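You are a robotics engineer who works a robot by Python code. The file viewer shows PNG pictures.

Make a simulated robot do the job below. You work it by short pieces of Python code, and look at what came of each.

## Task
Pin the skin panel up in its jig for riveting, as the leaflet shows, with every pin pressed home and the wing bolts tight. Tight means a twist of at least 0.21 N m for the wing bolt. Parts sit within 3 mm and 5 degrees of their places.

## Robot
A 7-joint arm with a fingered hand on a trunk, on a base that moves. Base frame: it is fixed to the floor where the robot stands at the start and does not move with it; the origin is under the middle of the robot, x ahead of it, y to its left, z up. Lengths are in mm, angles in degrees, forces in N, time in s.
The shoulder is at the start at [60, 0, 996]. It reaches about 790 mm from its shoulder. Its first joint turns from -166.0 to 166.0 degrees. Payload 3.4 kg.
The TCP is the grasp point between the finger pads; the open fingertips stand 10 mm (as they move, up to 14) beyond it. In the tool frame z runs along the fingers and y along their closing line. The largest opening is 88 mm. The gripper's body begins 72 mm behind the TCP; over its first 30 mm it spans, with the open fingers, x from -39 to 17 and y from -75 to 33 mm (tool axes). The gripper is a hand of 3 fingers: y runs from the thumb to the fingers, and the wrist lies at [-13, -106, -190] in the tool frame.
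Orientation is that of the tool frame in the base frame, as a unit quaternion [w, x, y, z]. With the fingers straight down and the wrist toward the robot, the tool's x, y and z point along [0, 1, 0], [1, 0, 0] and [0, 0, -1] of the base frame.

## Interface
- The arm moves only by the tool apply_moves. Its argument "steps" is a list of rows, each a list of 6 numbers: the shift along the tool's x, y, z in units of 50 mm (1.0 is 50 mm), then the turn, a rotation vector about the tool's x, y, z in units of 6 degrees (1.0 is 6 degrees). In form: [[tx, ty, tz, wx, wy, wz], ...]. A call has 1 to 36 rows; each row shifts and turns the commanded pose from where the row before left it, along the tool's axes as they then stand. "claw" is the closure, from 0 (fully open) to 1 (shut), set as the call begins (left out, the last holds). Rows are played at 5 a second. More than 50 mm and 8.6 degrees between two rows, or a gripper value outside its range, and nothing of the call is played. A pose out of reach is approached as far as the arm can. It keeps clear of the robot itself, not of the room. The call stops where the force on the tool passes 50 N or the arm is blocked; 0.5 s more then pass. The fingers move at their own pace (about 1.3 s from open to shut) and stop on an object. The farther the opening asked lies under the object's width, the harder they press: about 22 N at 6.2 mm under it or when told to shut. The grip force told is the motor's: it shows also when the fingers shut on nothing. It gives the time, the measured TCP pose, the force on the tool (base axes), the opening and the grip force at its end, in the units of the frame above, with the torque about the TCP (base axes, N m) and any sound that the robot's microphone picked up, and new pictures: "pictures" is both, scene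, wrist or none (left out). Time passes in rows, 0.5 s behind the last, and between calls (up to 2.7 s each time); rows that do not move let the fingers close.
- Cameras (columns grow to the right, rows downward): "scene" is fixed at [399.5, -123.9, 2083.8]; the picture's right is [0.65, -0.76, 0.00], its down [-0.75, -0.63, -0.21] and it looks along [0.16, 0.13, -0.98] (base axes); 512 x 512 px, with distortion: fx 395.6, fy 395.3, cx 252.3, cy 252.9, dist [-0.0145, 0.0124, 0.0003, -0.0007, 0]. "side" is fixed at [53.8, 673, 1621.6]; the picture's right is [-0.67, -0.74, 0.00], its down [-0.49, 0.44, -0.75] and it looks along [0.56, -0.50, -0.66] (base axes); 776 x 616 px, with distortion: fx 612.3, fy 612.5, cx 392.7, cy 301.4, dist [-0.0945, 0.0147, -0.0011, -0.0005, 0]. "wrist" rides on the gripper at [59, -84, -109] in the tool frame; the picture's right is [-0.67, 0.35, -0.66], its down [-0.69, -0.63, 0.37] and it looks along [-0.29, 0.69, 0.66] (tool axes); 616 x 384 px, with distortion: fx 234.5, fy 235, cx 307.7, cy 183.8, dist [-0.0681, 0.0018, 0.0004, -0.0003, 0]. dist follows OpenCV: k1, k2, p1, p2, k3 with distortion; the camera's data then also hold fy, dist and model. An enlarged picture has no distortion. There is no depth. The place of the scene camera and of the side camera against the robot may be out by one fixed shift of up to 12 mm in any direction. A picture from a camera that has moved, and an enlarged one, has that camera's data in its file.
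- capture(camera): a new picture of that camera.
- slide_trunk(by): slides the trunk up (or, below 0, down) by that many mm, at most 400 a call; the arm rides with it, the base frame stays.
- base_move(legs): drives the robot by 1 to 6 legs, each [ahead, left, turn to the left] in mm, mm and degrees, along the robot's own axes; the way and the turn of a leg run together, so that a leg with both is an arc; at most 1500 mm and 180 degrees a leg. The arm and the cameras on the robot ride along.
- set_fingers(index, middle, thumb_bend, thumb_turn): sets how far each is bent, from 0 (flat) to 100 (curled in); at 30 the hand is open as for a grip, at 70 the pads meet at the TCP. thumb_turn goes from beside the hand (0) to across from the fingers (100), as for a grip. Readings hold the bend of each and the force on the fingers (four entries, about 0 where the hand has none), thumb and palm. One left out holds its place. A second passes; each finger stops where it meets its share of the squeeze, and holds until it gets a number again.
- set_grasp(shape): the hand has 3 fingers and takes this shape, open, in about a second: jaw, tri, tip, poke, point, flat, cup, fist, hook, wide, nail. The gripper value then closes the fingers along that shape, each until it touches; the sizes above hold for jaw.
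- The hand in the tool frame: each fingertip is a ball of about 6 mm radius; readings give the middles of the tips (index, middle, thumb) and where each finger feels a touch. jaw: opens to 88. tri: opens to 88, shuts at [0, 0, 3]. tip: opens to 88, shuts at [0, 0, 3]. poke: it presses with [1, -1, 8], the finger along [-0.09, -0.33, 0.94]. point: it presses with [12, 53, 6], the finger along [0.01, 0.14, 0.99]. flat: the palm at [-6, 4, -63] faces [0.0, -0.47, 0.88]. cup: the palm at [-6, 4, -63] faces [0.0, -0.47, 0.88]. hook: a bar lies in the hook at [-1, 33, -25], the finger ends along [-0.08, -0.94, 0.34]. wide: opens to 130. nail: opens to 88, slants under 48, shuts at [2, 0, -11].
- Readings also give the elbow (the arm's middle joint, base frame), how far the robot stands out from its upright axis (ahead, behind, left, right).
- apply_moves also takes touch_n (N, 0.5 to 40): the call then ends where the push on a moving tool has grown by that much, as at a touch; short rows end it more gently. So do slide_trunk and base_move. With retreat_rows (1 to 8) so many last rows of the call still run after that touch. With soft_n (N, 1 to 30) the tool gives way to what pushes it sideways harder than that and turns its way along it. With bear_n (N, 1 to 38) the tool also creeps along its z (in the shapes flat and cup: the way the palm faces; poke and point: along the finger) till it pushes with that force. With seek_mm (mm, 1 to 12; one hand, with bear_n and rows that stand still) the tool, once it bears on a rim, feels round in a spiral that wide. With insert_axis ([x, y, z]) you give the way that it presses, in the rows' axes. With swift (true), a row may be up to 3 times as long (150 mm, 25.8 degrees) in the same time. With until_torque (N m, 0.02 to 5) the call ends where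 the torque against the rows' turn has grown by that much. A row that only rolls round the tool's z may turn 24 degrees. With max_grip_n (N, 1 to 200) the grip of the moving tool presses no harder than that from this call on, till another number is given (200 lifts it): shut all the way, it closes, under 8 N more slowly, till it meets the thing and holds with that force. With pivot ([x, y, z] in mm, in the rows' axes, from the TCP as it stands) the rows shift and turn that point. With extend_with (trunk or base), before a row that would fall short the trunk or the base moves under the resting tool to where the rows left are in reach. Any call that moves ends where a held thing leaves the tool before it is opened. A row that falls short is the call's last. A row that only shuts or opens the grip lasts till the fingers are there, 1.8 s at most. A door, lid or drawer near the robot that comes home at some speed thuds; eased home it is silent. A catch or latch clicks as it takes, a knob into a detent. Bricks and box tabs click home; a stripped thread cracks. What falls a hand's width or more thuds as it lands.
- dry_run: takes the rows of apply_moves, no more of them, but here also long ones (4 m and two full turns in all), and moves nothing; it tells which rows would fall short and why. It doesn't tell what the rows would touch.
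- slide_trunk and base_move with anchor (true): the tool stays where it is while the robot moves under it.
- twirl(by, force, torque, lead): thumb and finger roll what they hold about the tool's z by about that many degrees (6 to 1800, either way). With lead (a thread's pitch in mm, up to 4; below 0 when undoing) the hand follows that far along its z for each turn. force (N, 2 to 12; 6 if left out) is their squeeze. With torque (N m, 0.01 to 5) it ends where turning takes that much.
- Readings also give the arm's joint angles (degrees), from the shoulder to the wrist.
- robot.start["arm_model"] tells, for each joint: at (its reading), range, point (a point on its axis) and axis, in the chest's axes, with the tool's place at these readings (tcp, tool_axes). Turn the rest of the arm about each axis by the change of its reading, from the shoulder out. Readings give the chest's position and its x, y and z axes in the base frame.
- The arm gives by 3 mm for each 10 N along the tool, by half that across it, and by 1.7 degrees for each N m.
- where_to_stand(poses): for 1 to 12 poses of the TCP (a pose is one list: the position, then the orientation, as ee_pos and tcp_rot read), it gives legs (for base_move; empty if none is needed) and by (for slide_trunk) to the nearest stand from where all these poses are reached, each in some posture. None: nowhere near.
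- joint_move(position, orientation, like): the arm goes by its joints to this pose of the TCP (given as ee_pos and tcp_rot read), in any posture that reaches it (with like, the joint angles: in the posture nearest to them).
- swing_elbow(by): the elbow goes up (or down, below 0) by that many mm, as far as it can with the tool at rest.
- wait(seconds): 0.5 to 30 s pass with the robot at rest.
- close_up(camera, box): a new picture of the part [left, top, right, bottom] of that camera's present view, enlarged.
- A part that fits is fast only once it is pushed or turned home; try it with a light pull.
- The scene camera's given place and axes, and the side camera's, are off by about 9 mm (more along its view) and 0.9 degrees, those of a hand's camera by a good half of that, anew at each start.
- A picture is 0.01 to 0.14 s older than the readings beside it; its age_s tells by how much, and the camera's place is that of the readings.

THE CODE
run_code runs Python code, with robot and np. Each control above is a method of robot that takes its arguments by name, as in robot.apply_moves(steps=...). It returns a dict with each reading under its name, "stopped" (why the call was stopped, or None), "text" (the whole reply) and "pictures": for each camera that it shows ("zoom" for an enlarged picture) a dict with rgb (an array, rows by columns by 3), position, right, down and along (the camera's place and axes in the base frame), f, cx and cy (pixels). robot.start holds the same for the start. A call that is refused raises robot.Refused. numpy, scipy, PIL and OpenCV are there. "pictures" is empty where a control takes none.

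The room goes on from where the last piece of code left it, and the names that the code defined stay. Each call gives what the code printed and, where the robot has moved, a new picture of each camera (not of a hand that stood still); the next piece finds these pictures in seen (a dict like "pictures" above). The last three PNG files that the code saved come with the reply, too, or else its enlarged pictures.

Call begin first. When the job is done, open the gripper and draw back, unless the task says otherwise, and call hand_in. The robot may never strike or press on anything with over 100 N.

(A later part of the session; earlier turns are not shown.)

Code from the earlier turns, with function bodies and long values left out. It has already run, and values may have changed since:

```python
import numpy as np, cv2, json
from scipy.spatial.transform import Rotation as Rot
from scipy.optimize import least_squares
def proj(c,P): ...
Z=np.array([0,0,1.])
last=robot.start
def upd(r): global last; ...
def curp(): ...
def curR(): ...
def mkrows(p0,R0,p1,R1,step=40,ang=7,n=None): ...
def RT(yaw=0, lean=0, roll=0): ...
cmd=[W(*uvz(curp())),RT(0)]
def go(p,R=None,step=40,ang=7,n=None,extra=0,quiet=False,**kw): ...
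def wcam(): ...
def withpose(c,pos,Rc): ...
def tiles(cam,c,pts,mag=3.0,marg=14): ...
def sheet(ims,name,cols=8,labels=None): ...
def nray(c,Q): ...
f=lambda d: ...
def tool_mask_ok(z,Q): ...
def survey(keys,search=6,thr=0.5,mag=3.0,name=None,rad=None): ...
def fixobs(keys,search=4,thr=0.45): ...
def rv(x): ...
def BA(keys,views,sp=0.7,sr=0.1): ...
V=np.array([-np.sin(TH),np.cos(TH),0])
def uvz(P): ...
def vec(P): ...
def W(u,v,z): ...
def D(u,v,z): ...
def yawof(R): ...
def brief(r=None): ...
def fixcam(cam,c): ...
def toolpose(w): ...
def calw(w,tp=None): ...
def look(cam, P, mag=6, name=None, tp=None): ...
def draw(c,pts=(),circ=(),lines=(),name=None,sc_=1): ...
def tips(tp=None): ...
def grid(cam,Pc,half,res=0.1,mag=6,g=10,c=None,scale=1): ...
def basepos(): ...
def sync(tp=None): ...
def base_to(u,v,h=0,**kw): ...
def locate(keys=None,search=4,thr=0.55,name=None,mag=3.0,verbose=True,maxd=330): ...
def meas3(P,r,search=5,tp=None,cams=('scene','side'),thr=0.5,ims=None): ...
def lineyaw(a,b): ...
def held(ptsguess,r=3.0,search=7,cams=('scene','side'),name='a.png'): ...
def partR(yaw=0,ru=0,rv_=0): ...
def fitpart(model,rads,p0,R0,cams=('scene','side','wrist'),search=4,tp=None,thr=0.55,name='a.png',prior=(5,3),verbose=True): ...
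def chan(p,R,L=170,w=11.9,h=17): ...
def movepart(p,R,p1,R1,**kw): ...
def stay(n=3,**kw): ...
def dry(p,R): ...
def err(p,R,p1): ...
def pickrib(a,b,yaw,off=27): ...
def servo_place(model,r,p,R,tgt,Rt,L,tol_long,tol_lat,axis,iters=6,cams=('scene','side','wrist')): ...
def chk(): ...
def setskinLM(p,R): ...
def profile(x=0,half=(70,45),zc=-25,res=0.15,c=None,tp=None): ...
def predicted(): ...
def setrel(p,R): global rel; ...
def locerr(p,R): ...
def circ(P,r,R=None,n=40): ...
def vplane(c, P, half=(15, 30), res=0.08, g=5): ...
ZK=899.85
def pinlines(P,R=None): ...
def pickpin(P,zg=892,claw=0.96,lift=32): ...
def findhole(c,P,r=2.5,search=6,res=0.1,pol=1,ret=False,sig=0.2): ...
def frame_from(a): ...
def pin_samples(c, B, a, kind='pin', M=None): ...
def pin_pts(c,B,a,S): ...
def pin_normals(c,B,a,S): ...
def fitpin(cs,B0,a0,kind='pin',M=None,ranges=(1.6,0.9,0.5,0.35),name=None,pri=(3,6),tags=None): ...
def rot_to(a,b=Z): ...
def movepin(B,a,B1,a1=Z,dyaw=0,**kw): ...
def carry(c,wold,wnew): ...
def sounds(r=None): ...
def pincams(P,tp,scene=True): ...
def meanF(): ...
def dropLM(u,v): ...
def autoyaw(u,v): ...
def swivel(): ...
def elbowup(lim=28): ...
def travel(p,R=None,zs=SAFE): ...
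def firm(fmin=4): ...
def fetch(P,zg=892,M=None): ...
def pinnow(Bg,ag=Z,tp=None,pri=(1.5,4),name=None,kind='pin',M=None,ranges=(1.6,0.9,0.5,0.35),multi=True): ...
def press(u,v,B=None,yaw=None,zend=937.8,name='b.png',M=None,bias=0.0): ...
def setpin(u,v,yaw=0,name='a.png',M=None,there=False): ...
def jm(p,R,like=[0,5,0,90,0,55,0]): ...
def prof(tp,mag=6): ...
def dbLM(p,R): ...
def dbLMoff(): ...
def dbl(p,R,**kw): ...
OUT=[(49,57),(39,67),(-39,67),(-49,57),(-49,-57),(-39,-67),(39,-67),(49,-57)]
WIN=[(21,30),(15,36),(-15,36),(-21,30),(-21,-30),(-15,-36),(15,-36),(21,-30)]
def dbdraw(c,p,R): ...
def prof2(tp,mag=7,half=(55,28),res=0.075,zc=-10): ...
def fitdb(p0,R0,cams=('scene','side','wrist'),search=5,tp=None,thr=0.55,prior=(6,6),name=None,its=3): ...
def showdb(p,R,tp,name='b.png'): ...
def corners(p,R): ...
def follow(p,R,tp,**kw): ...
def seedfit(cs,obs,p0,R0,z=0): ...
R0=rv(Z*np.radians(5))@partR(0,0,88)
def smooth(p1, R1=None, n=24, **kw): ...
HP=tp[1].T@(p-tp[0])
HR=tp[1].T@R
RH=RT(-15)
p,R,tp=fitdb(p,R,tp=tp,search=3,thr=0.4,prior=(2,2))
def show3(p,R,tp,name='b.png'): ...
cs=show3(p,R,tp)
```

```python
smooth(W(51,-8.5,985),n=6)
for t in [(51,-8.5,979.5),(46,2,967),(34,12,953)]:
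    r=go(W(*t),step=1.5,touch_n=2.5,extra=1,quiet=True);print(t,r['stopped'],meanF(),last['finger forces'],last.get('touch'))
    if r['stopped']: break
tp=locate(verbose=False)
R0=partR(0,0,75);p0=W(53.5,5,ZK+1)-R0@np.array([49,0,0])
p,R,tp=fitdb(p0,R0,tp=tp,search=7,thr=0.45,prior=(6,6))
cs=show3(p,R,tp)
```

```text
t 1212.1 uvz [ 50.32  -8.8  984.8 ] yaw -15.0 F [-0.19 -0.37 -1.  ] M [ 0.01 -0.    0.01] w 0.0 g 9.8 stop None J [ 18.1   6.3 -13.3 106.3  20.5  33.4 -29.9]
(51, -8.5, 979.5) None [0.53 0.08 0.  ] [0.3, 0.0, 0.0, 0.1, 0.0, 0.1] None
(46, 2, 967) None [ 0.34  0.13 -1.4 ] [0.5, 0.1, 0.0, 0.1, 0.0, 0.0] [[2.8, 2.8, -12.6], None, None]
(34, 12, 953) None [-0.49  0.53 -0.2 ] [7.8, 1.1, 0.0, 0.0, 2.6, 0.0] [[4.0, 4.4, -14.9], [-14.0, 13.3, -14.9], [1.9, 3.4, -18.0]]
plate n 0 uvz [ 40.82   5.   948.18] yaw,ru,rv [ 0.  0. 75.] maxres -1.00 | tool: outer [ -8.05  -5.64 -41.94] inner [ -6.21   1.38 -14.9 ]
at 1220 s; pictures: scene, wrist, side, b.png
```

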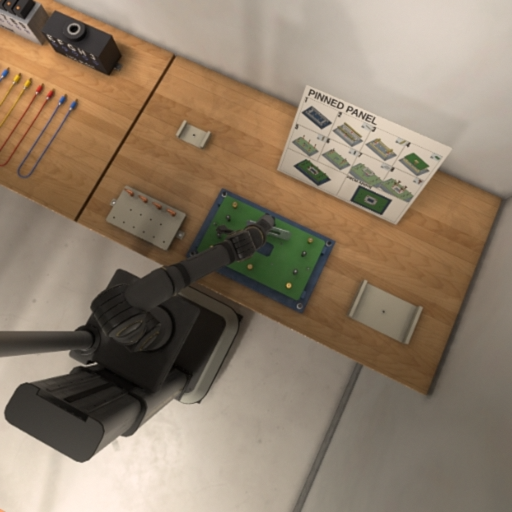

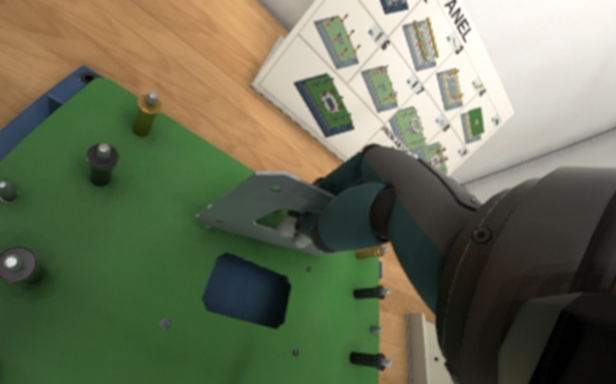

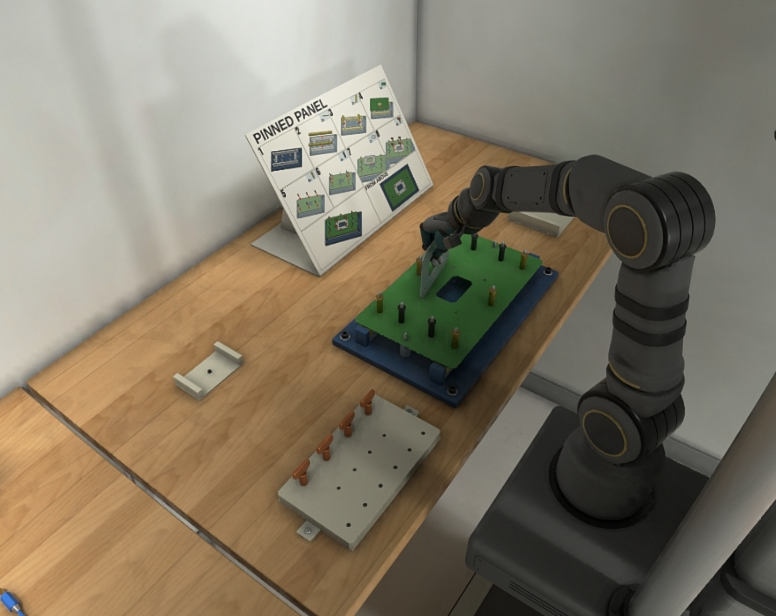

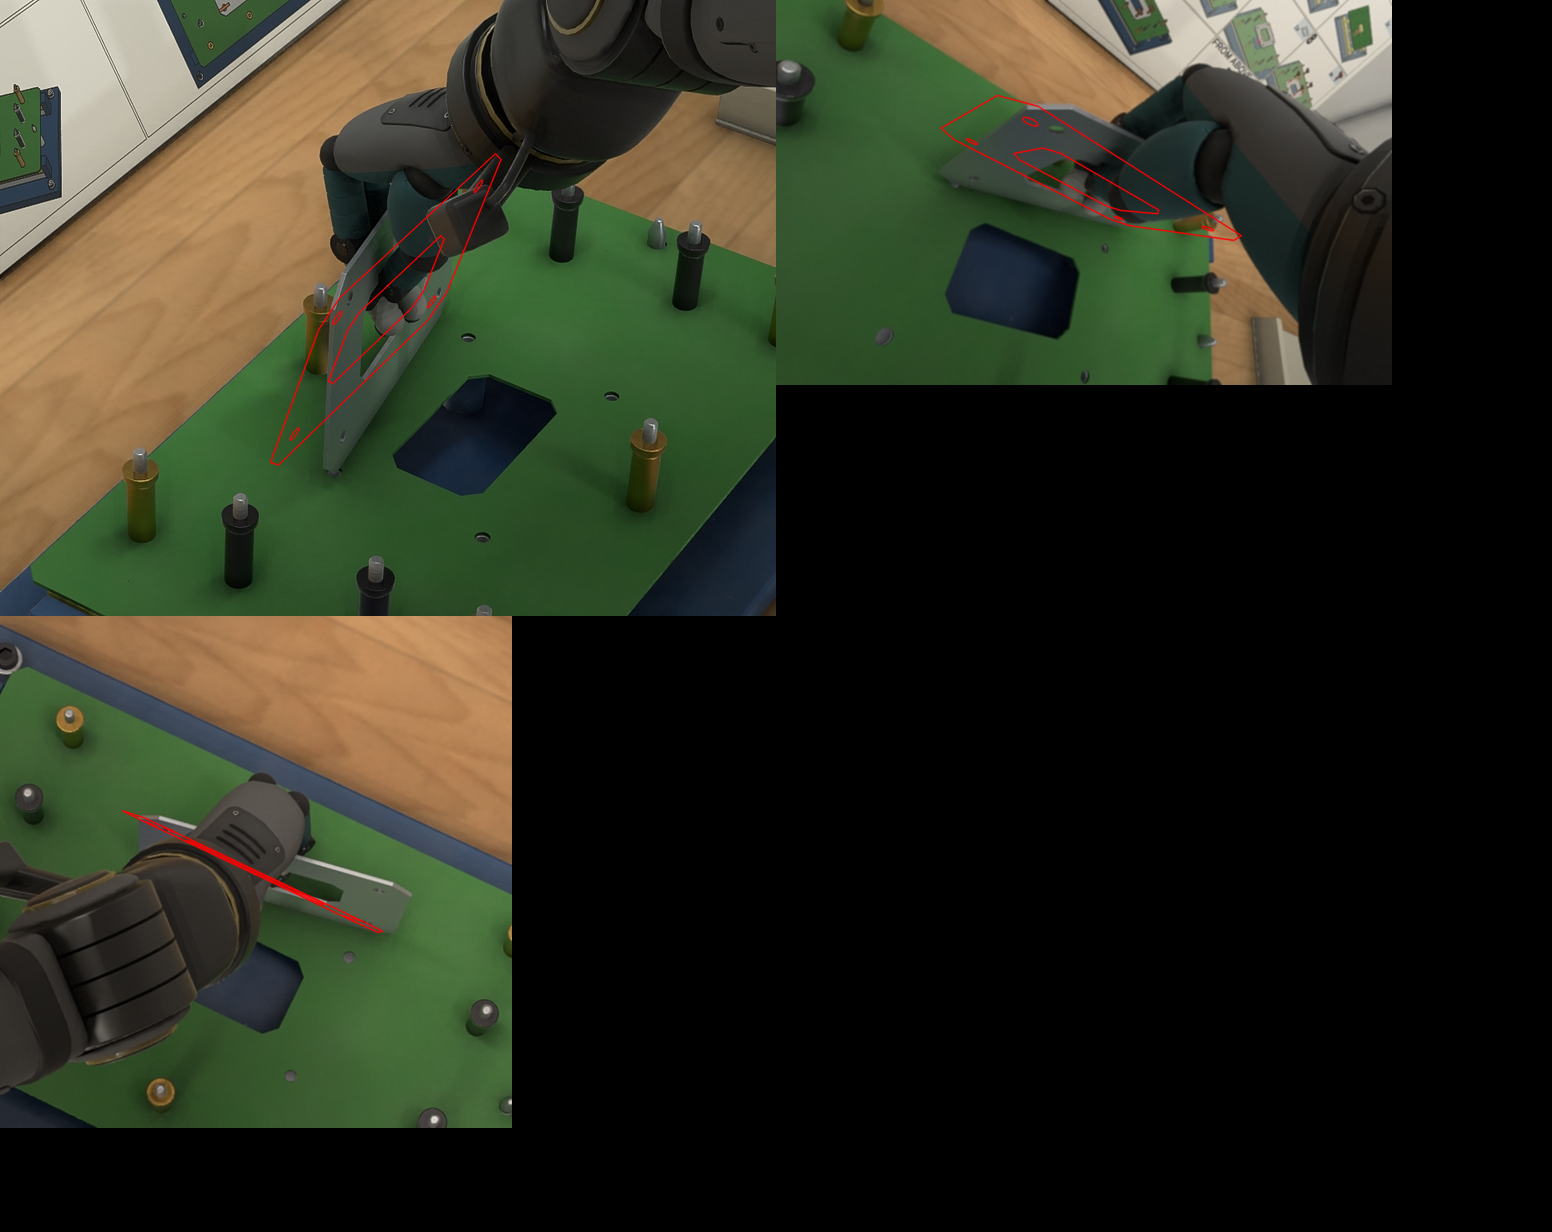

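```python
p,R=seedfit(cs,[(0,0,(342,437)),(0,1,(349,297)),(0,2,(437,293)),(1,0,(191,172)),(1,1,(281,129)),(2,3,(380,274))],p,rv(Z*np.radians(10))@partR(0,0,88),z=-1.5)
print(uvz(p),'axes',vec(R[:,0]),vec(R[:,1]),vec(R[:,2]));print(np.round(corners(p,R),1))
print('in tool',tp[1].T@(p-tp[0]));print(tp[1].T@R)
sheet([dbdraw(c,p,R) for c in cs],'b.png',2)
print(last['fingertips'],last['bend'],last['grip_width'],last['grasp_force'])
```

```text
seed res 4.042973323939208
[ 42.28  -0.88 951.03] axes [ 0.01  0.03 -1.  ] [-0.17  0.98  0.02] [0.98 0.17 0.01]
[[  30.7   56.1  903.4]
 [  28.9   65.7  913.6]
 [  28.5   63.7  991.6]
 [  30.1   53.6 1001.4]
 [  49.9  -58.6  998.6]
 [  51.7  -68.2  988.4]
 [  52.2  -66.2  910.4]
 [  50.5  -56.1  900.6]]
in tool [-9.88 10.51  2.27]
[[ 0.03  0.91  0.42]
 [-0.   -0.42  0.91]
 [ 1.   -0.02 -0.01]]
[[3.8, -2.8, -0.2], [-10.2, -1.2, 0.7], [-0.3, 9.1, -2.6]] [74.0, 72.0, 75.0, 100.0] 0.0 22.4
at 1220 s; pictures: b.png
```

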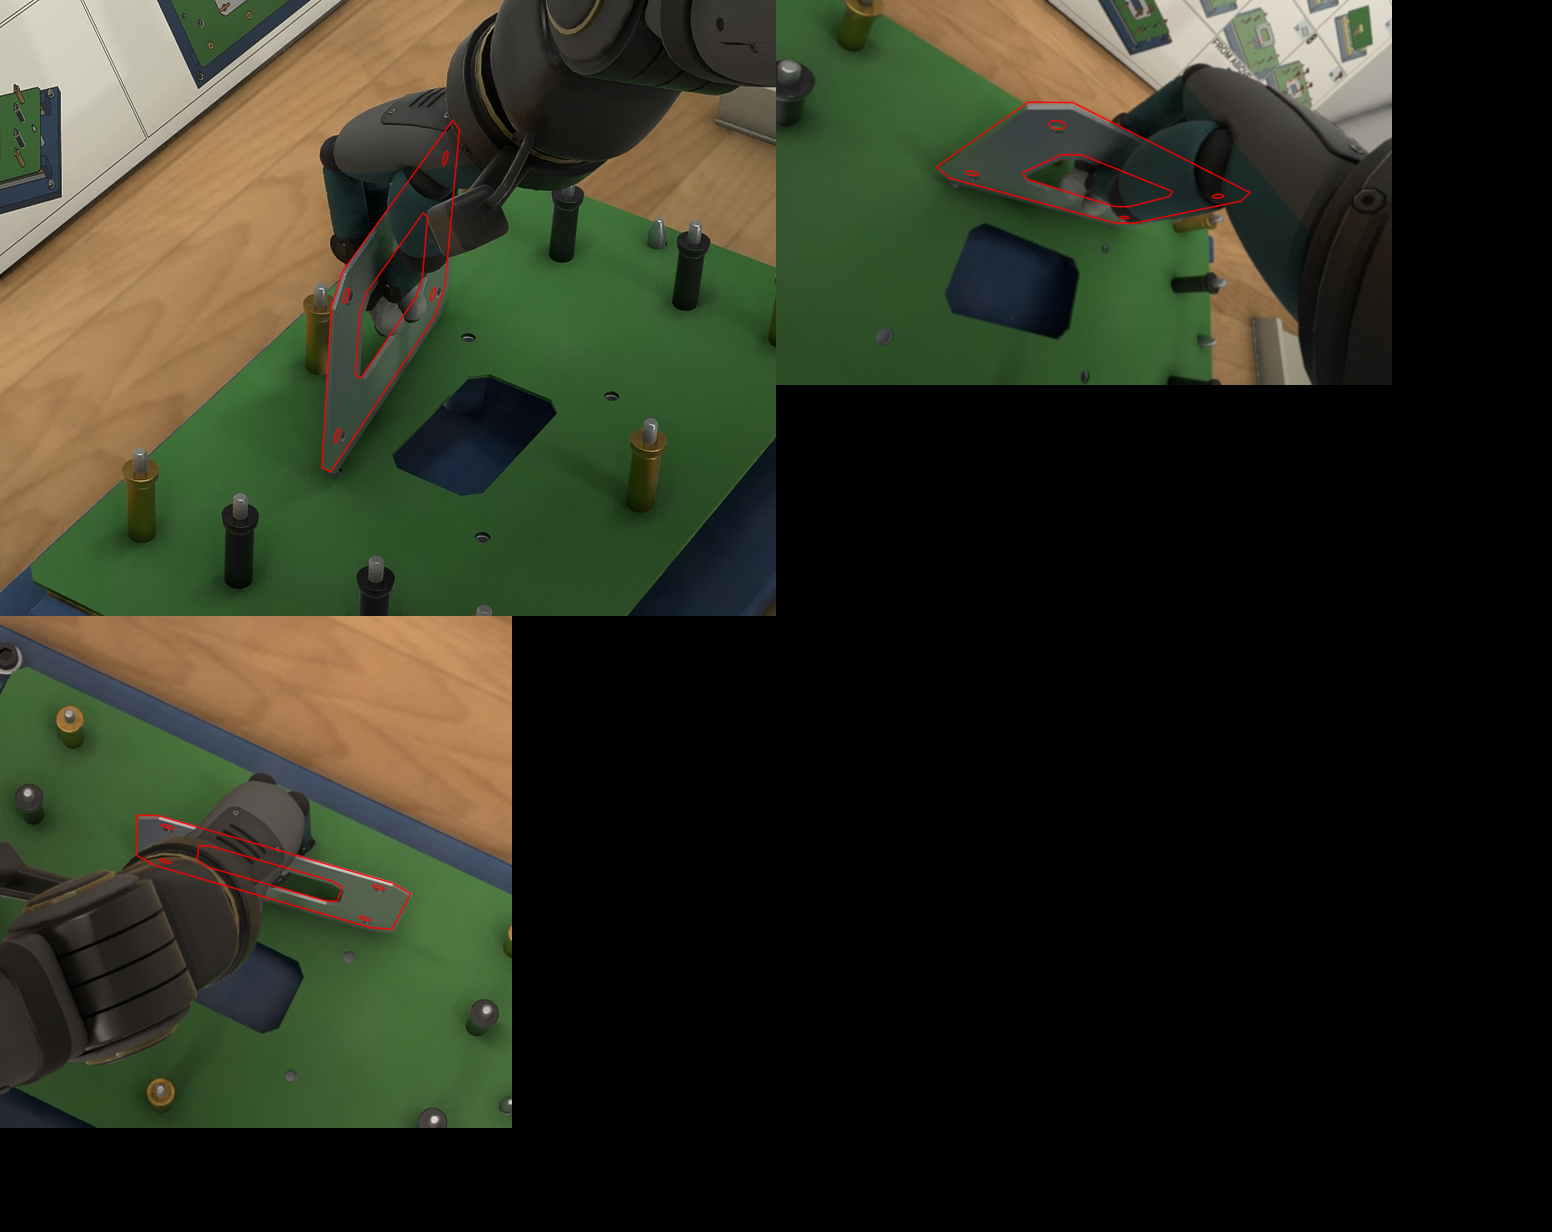

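```python
def edgefit(cs,p0,R0,ranges=(5,3,1.5,0.8),prior=(6,6)):
    ims=[cv2.GaussianBlur(np.sqrt(c['rgb'].astype(np.float32)),(0,0),1.0) for c in cs]
    S=[]
    for poly,sg in ((OUT,1),(WIN,-1)):
        for i in range(8):
            a=np.array(poly[i]+(0,),float);b=np.array(poly[(i+1)%8]+(0,),float);L=np.linalg.norm(b-a);t=(b-a)/L
            n=np.array([t[1],-t[0],0]);n*=np.sign(n@(a+b))*sg
            for s in np.arange(1.5,L-1,2.5): S.append((a+t*s,t,n))
    Pm=np.array([s[0] for s in S]);Tm=np.array([s[1] for s in S]);Nm=np.array([s[2] for s in S])
    x=np.zeros(6)
    def un(x): return p0+x[:3],rv(x[3:]/1000)@R0
    for rg in ranges:
      for rep in range(3):
        p,R=un(x);data=[]
        for c,im in zip(cs,ims):
            q0=proj(c,p+Pm@R.T);t=proj(c,p+(Pm+Tm)@R.T)-q0;N=np.stack([t[:,1],-t[:,0]],1);N/=np.linalg.norm(N,axis=1)[:,None]+1e-9
            N*=np.sign((N*(proj(c,p+(Pm+Nm)@R.T)-q0)).sum(1))[:,None]
            q1=proj(c,p+(Pm+[0,0,-2])@R.T);low=((q1-q0)*N).sum(1)>0
            Pu=Pm.copy();Pu[low,2]=-2;uv=np.where(low[:,None],q1,q0)
            pm=c['f']/((p-c['position'])@c['along'])
            k=int(np.ceil(rg*pm))+1;ts=np.arange(-k-1,k+1.01,0.5)
            X=(uv[:,0:1]+N[:,0:1]*ts).astype(np.float32);Y=(uv[:,1:2]+N[:,1:2]*ts).astype(np.float32)
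            pr=cv2.remap(im,X,Y,cv2.INTER_LINEAR,borderMode=cv2.BORDER_REPLICATE)
            G=np.linalg.norm(pr[:,4:]-pr[:,:-4],axis=2);tt=ts[2:-2]
            j=(G*np.exp(-0.5*(tt/(k*0.9))**2)).argmax(1);gm=G[np.arange(len(j)),j];H,Wd=im.shape[:2]
            ok=(gm>0.3)&(j>0)&(j<len(tt)-1)&(uv[:,0]>3)&(uv[:,0]<Wd-3)&(uv[:,1]>3)&(uv[:,1]<H-3)
            data.append((c,Pu[ok],(uv+N*tt[j][:,None])[ok],N[ok],pm))
        def res(x):
            p,R=un(x)
            return np.concatenate([((proj(c,p+Pu@R.T)-tg)*N).sum(1)/pm/(rg/4) for c,Pu,tg,N,pm in data if len(Pu)]+[x[:3]/prior[0],np.degrees(x[3:]/1000)/prior[1]])
        x=least_squares(res,x,loss='cauchy',x_scale=[1,1,1,15,15,15]).x
    p,R=un(x)
    inl=[int((np.abs(((proj(c,p+Pu@R.T)-tg)*N).sum(1)/pm)<0.35).sum()) if len(Pu) else 0 for c,Pu,tg,N,pm in data]
    return p,R,inl
def dbstate(p,R,tp):
    yaw=np.degrees(np.arctan2(-vec(R[:,1])[0],vec(R[:,1])[1]))
    print('plate',uvz(p),'yaw %.1f tilt %.1f roll %.1f'%(yaw,np.degrees(np.arcsin(-R[2,0])),np.degrees(np.arcsin(R[2,1]))),'far corners',uvz(p+R@np.array([49,57,-2.])),uvz(p+R@np.array([49,-57,-2.])),'| tool inner',tp[1].T@(p+R@np.array([-21,0,-1])-tp[0]),'outer',tp[1].T@(p+R@np.array([-49,0,-1])-tp[0]))
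def track(starts,name='b.png'):
    tp=locate(verbose=False);pc=starts[0][0]
    cs=[look('side',pc,4.5),look('wrist',pc,1.6,tp=tp),look('scene',pc,6)]
    rs=[edgefit(cs,a,b) for a,b in starts];rs.sort(key=lambda r:-sum(r[2]));p,R,inl=rs[0]
    print('inl',inl,end=' ');dbstate(p,R,tp)
    if name: sheet([dbdraw(c,p,R) for c in cs],name,2)
    return p,R,tp
p,R,tp=track([(p,R)],None)
def hinge(u,v,yaw,tilt):
    R=rv(Z*np.radians(yaw))@partR(0,0,tilt);return W(u,v,ZK)-R@np.array([49,0,-2.]),R
dR=rv(Z*np.radians(-10));bm=p+R@np.array([49,0,-1.]);tgt=W(54,6,bm[2]+2)
go(cmd[0]+D(0,0,2),n=2,quiet=True)
go(tgt+dR@(cmd[0]-D(0,0,2)-bm),dR@cmd[1],step=2,ang=1.5,touch_n=3,extra=1)
print(last['finger forces'],last['fingertips'])
p,R,tp=track([(tgt+dR@(p-bm),dR@R)])
```

```text
inl [152, 154, 175] plate [ 43.    -2.16 950.06] yaw 10.0 tilt 89.1 roll 0.8 far corners [ 31.41  54.34 901.81] [ 51.11 -57.94 900.29] | tool inner [-11.63  10.58 -17.74] outer [-12.02  10.54 -45.73]
t 1223.1 uvz [ 49.24  21.14 954.3 ] yaw -25.1 F [ 0.17 -0.14 -0.1 ] M [ 0.04 -0.02  0.  ] w 0.0 g 21.8 stop None J [ 10.7   4.  -13.3 114.9   0.3  23.9   0.8]
[9.2, 1.2, 0.0, 0.0, 3.5, 0.0] [[3.8, -2.8, -0.2], [-10.2, -1.2, 0.7], [-0.3, 9.1, -2.6]]
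inl [179, 153, 162] plate [ 53.62   5.44 951.87] yaw -0.0 tilt 88.9 roll 0.8 far corners [ 52.22  63.16 903.7 ] [ 52.2  -50.82 902.01] | tool inner [-11.78  10.36 -17.79] outer [-12.36  10.35 -45.78]
at 1223 s; pictures: scene, wrist, side, b.png
```

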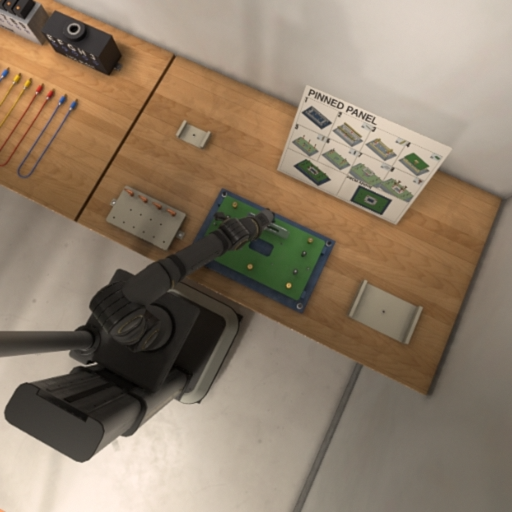

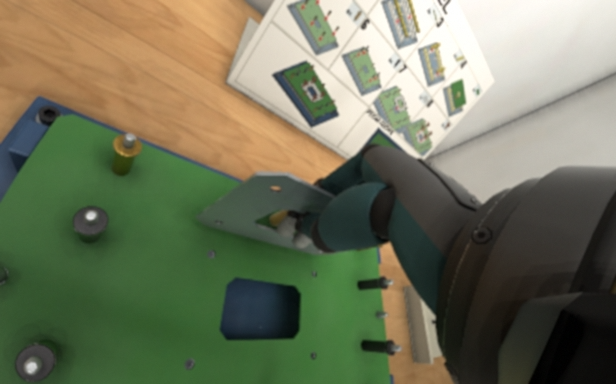

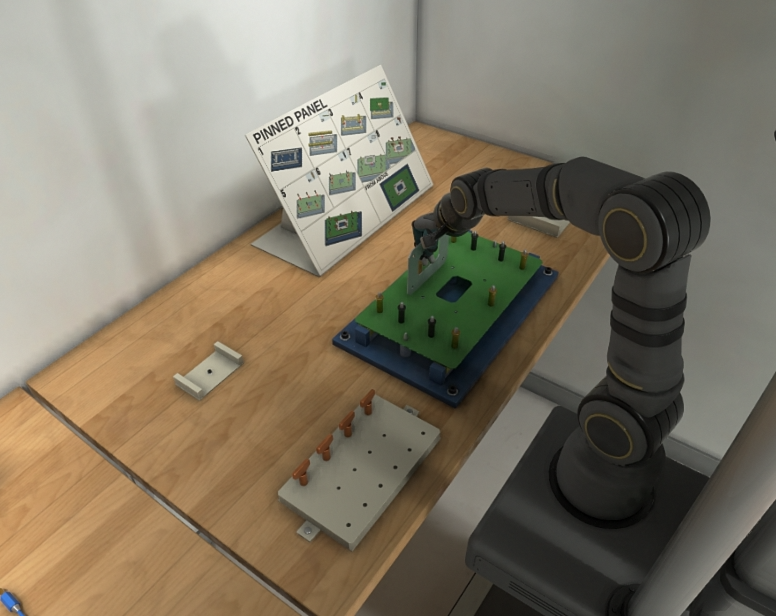

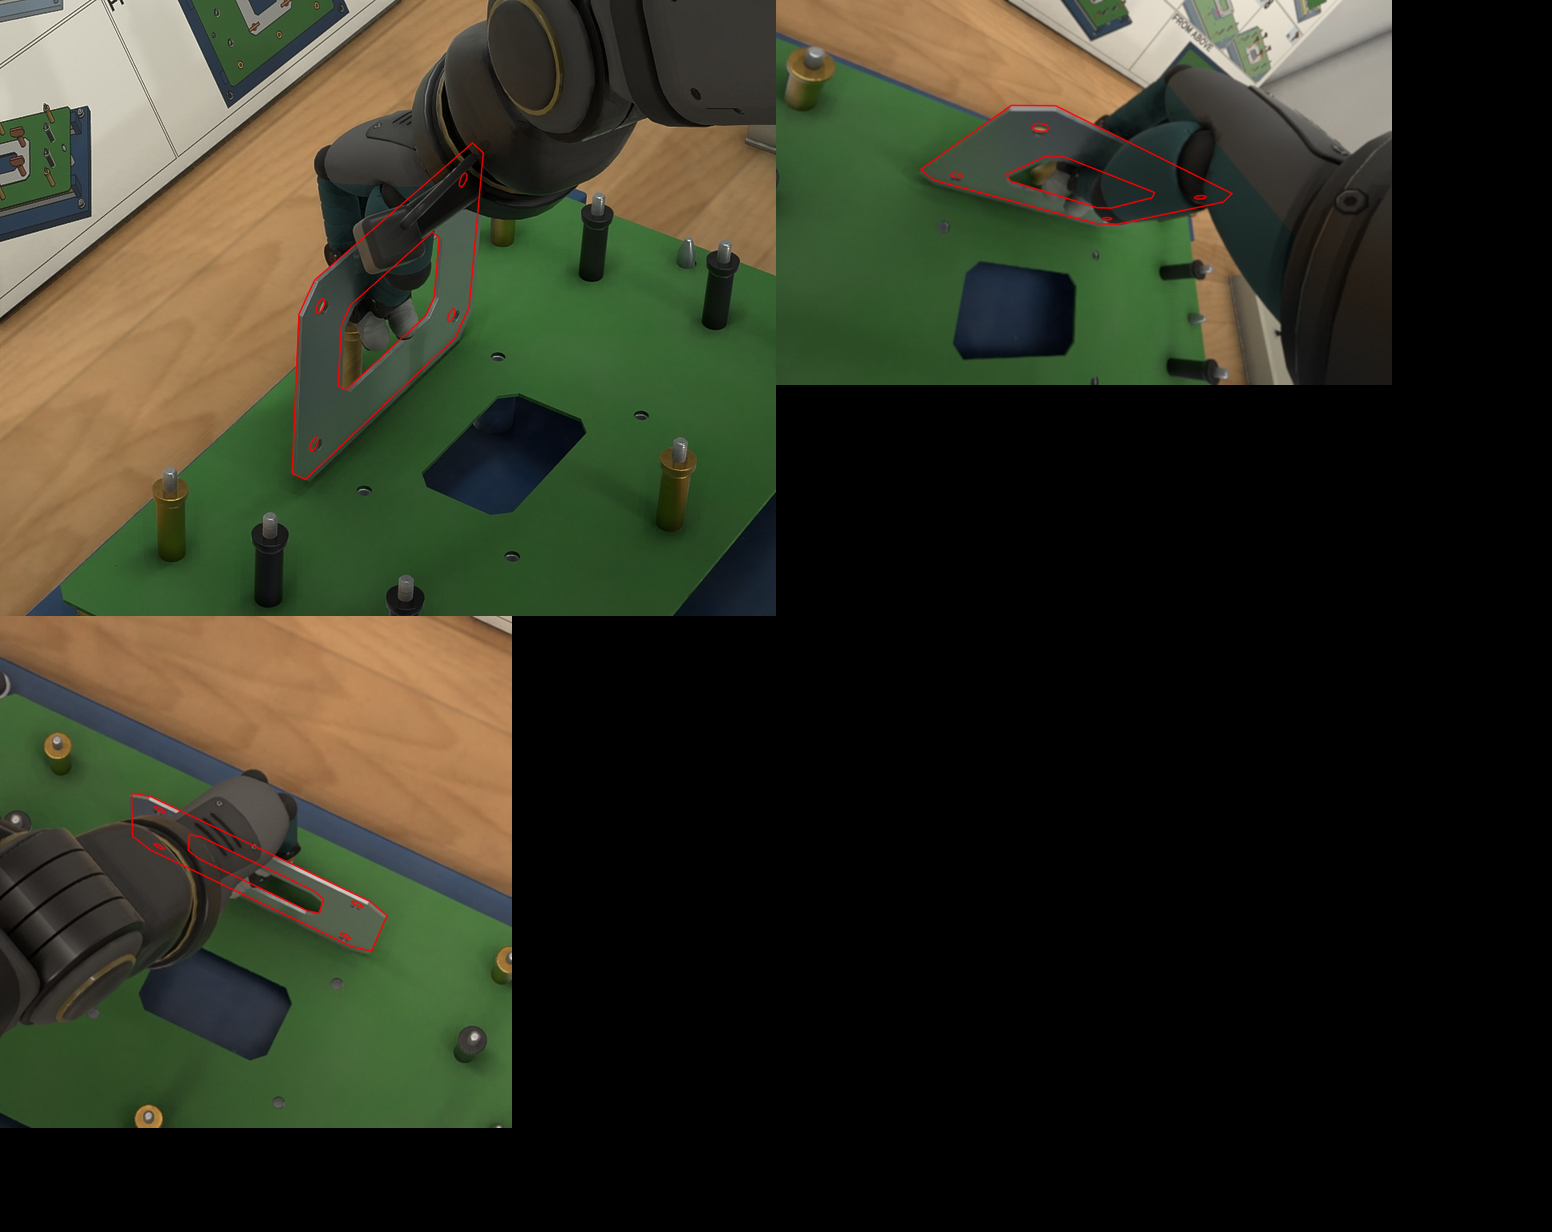

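```python
bm=p+R@np.array([49,0,-2.])
dR=rv(-V*np.radians(9));print(vec(dR@R[:,0]))
tgt=W(53,6,ZK+0.9)
r=go(tgt+dR@(cmd[0]-bm),dR@cmd[1],step=1.5,ang=1,touch_n=3,extra=1)
stay(5,claw=1-7/88,quiet=True);print(last['grip_width'],last['finger forces'],last['fingertips'])
p,R,tp=track([hinge(53,6,0,t) for t in (80,74,68)],'a.png')
```

```text
[ 0.17  0.01 -0.99]
t 1225.6 uvz [ 41.01  21.12 953.2 ] yaw -25.4 F [ 0.31  0.03 -0.1 ] M [-0.01 -0.03 -0.03] w 0.0 g 21.8 stop None J [ 13.1  -0.5 -13.3 124.1  18.7  12.1 -17. ]
5.7 [0.0, 0.0, 0.0, 0.0, 0.0, 0.0] [[5.1, -1.1, -0.8], [-11.0, 4.2, 0.7], [-1.0, 8.6, -5.6]]
inl [159, 157, 181] plate [ 46.33   4.95 949.24] yaw 5.2 tilt 89.2 roll 0.0 far corners [ 39.77  61.61 900.23] [ 50.18 -51.92 900.2 ] | tool inner [-10.44  12.81 -17.11] outer [ -8.77  16.39 -44.83]
at 1228 s; pictures: scene, wrist, side, a.png
```

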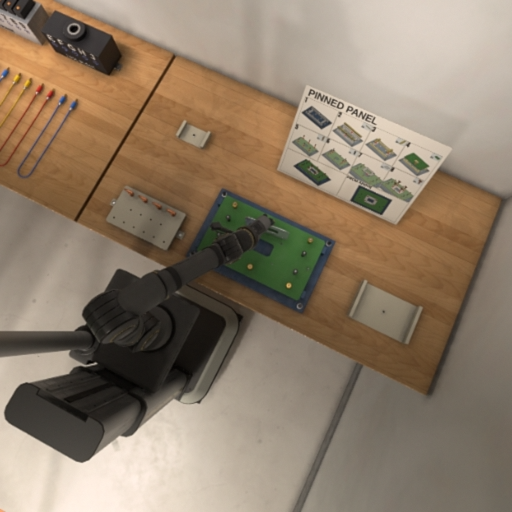

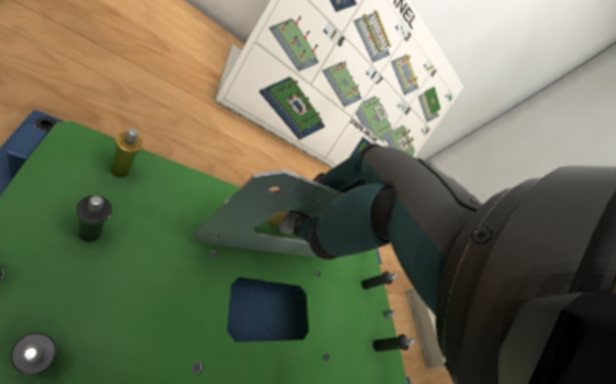

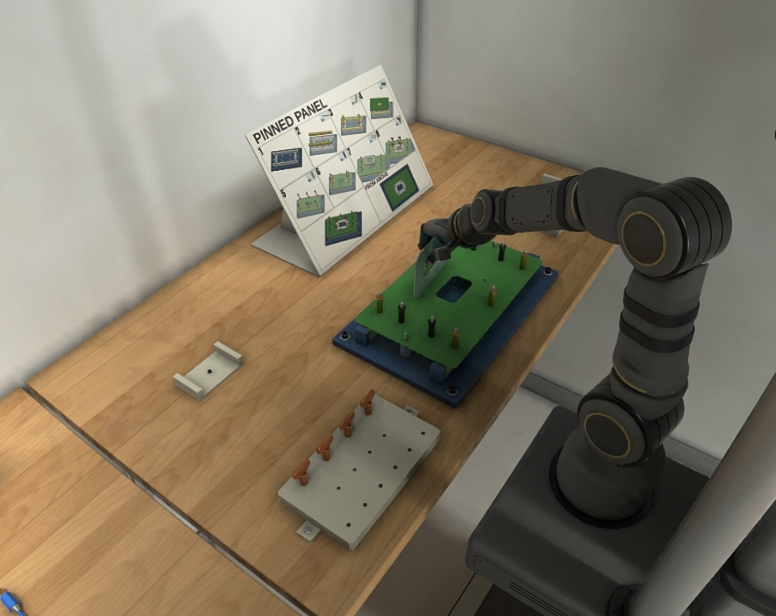

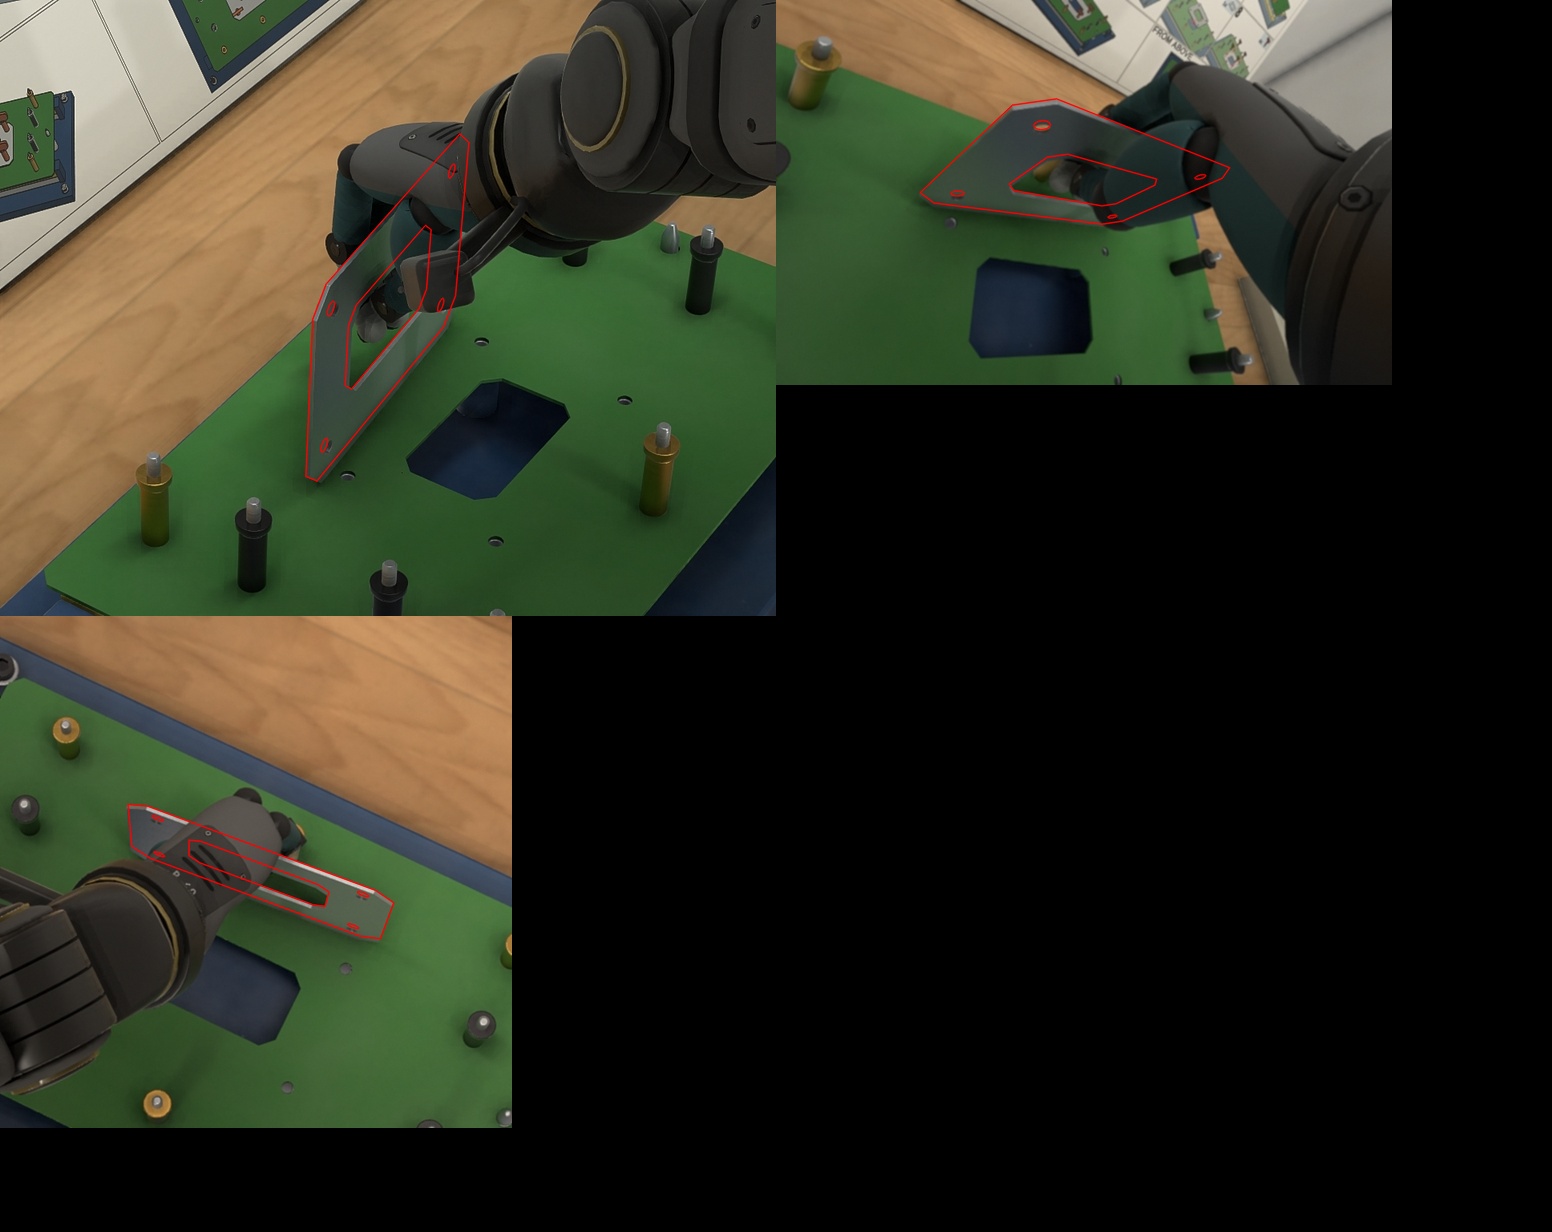

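```python
go(cmd[0]+D(0,0,-1.5),n=2,quiet=True)
stay(5,claw=1-13/88,quiet=True);print(last['grip_width'],last['finger forces'],last['fingertips'],last['bend'])
p,R,tp=track([hinge(45,5,5,t) for t in (89,84,78,72)],'a.png')
```

```text
12.3 [0.0, 0.0, 0.1, 0.0, 0.1, 0.0] [[5.5, 12.6, 4.0], [-10.2, 12.3, 3.2], [0.4, -12.6, 2.0]] [64.0, 64.0, 64.0, 100.0]
inl [120, 102, 161] plate [ 35.48   4.14 948.44] yaw 5.1 tilt 76.5 roll -0.2 far corners [ 39.91  61.61 900.15] [ 49.99 -51.94 900.49] | tool inner [-18.78  -0.63 -20.27] outer [-20.15  -2.5  -48.17]
at 1230 s; pictures: scene, wrist, side, a.png
```

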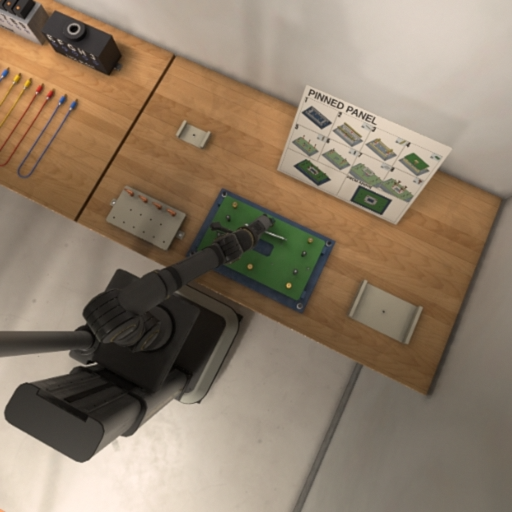

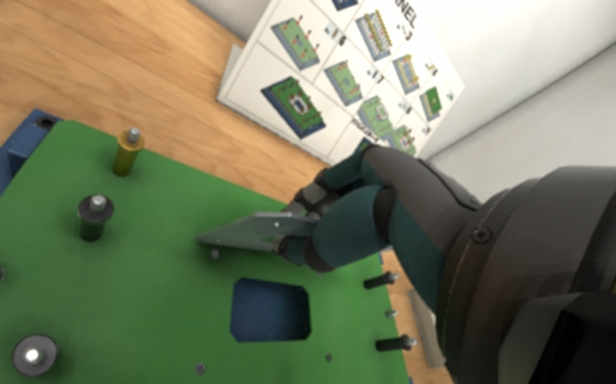

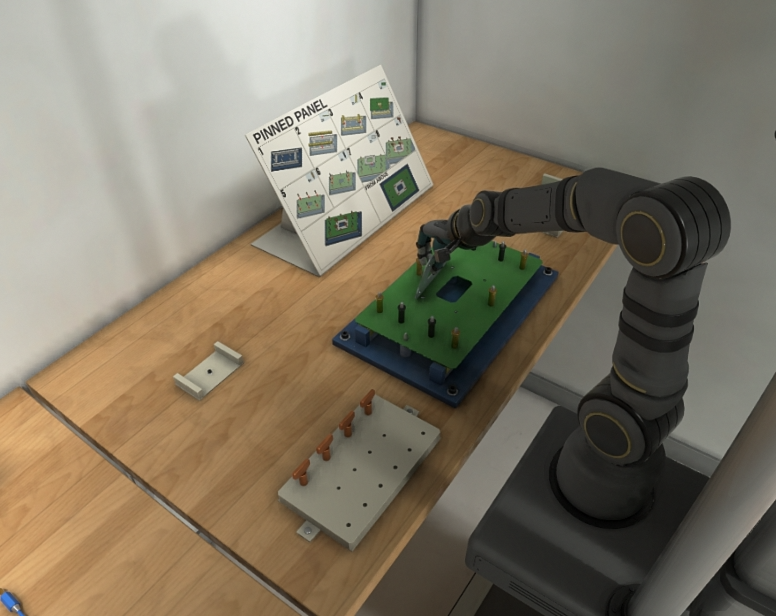

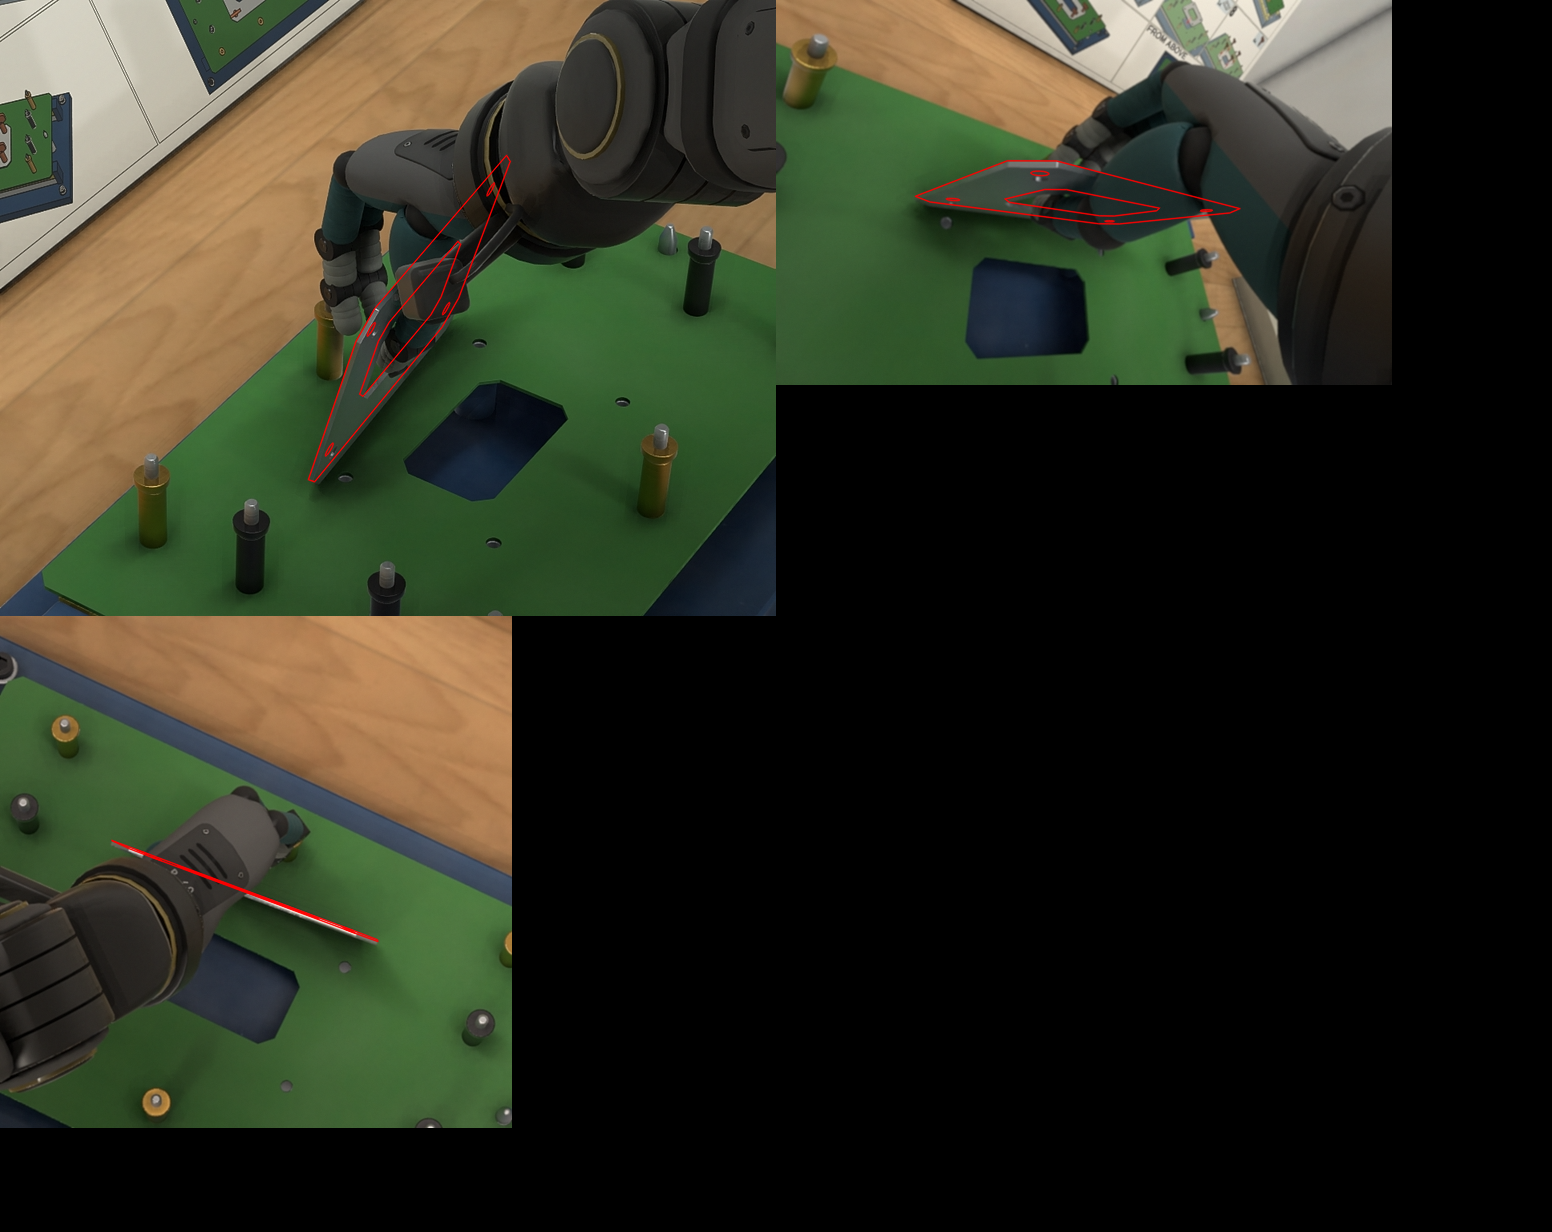

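```python
hu,hv,hy=45,4.8,5.1
for t,yw,th in [((22,18,948),-21,72),((7,15,943),-17,62),((-10,13,935),-14,48),((-22,12,925),-12,36)]:
    r=go(W(*t),RT(yw,0),step=2.5,ang=1.5,touch_n=2.5,extra=1,quiet=True);print(t,r['stopped'],meanF(),last['grip_width'],last['finger forces'])
    p,R,tp=track([hinge(hu,hv,hy,th+d) for d in (0,-5,5)],'a.png')
    fc=uvz(p+R@np.array([49,0,-2.]));hu,hv=fc[0],fc[1];hy=np.degrees(np.arctan2(-vec(R[:,1])[0],vec(R[:,1])[1]))
    if r['stopped'] or abs(np.degrees(np.arcsin(-R[2,0]))-th)>10: break
```

```text
(22, 18, 948) None [-0.01  0.41  0.2 ] 12.3 [0.0, 0.0, 0.0, 0.1, 0.1, 0.1]
inl [137, 103, 177] plate [ 27.73   3.34 946.65] yaw 5.0 tilt 67.5 roll 0.2 far corners [ 39.55  61.73 900.77] [ 49.58 -51.83 900.45] | tool inner [-15.08   2.43 -16.46] outer [-19.92  -7.01 -42.38]
(7, 15, 943) None [-1.09  0.15 -0.2 ] 12.3 [0.1, 0.0, 0.0, 0.0, 0.2, 0.0]
inl [59, 37, 72] plate [ 15.89   5.81 957.68] yaw -0.9 tilt 56.9 roll -1.7 far corners [ 41.76  61.14 913.81] [ 40.04 -52.8  917.24] | tool inner [ -8.87  -0.87 -31.43] outer [-12.45 -15.58 -54.98]
(-10, 13, 935) None [-0.61  0.45  0.3 ] 12.4 [0.1, 0.1, 0.0, 0.0, 0.3, 0.0]
inl [47, 57, 78] plate [  7.13   5.33 937.75] yaw -5.2 tilt 41.5 roll -2.9 far corners [ 47.32  57.1  900.88] [ 36.96 -56.28 906.64] | tool inner [ -4.72   1.91 -15.27] outer [ -7.02 -18.94 -33.82]
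(-22, 12, 925) None [-0.13  0.34 -1.  ] 13.8 [0.2, 0.0, 0.1, 0.0, 0.2, 0.0]
inl [187, 155, 209] plate [  8.61   4.   922.95] yaw -6.6 tilt 25.6 roll -0.1 far corners [ 58.16  55.63 899.87] [ 45.1  -57.62 900.03] | tool inner [-2.85 12.14 -5.61] outer [ -5.26 -12.97 -17.77]
at 1239 s; pictures: scene, wrist, side, a.png
```

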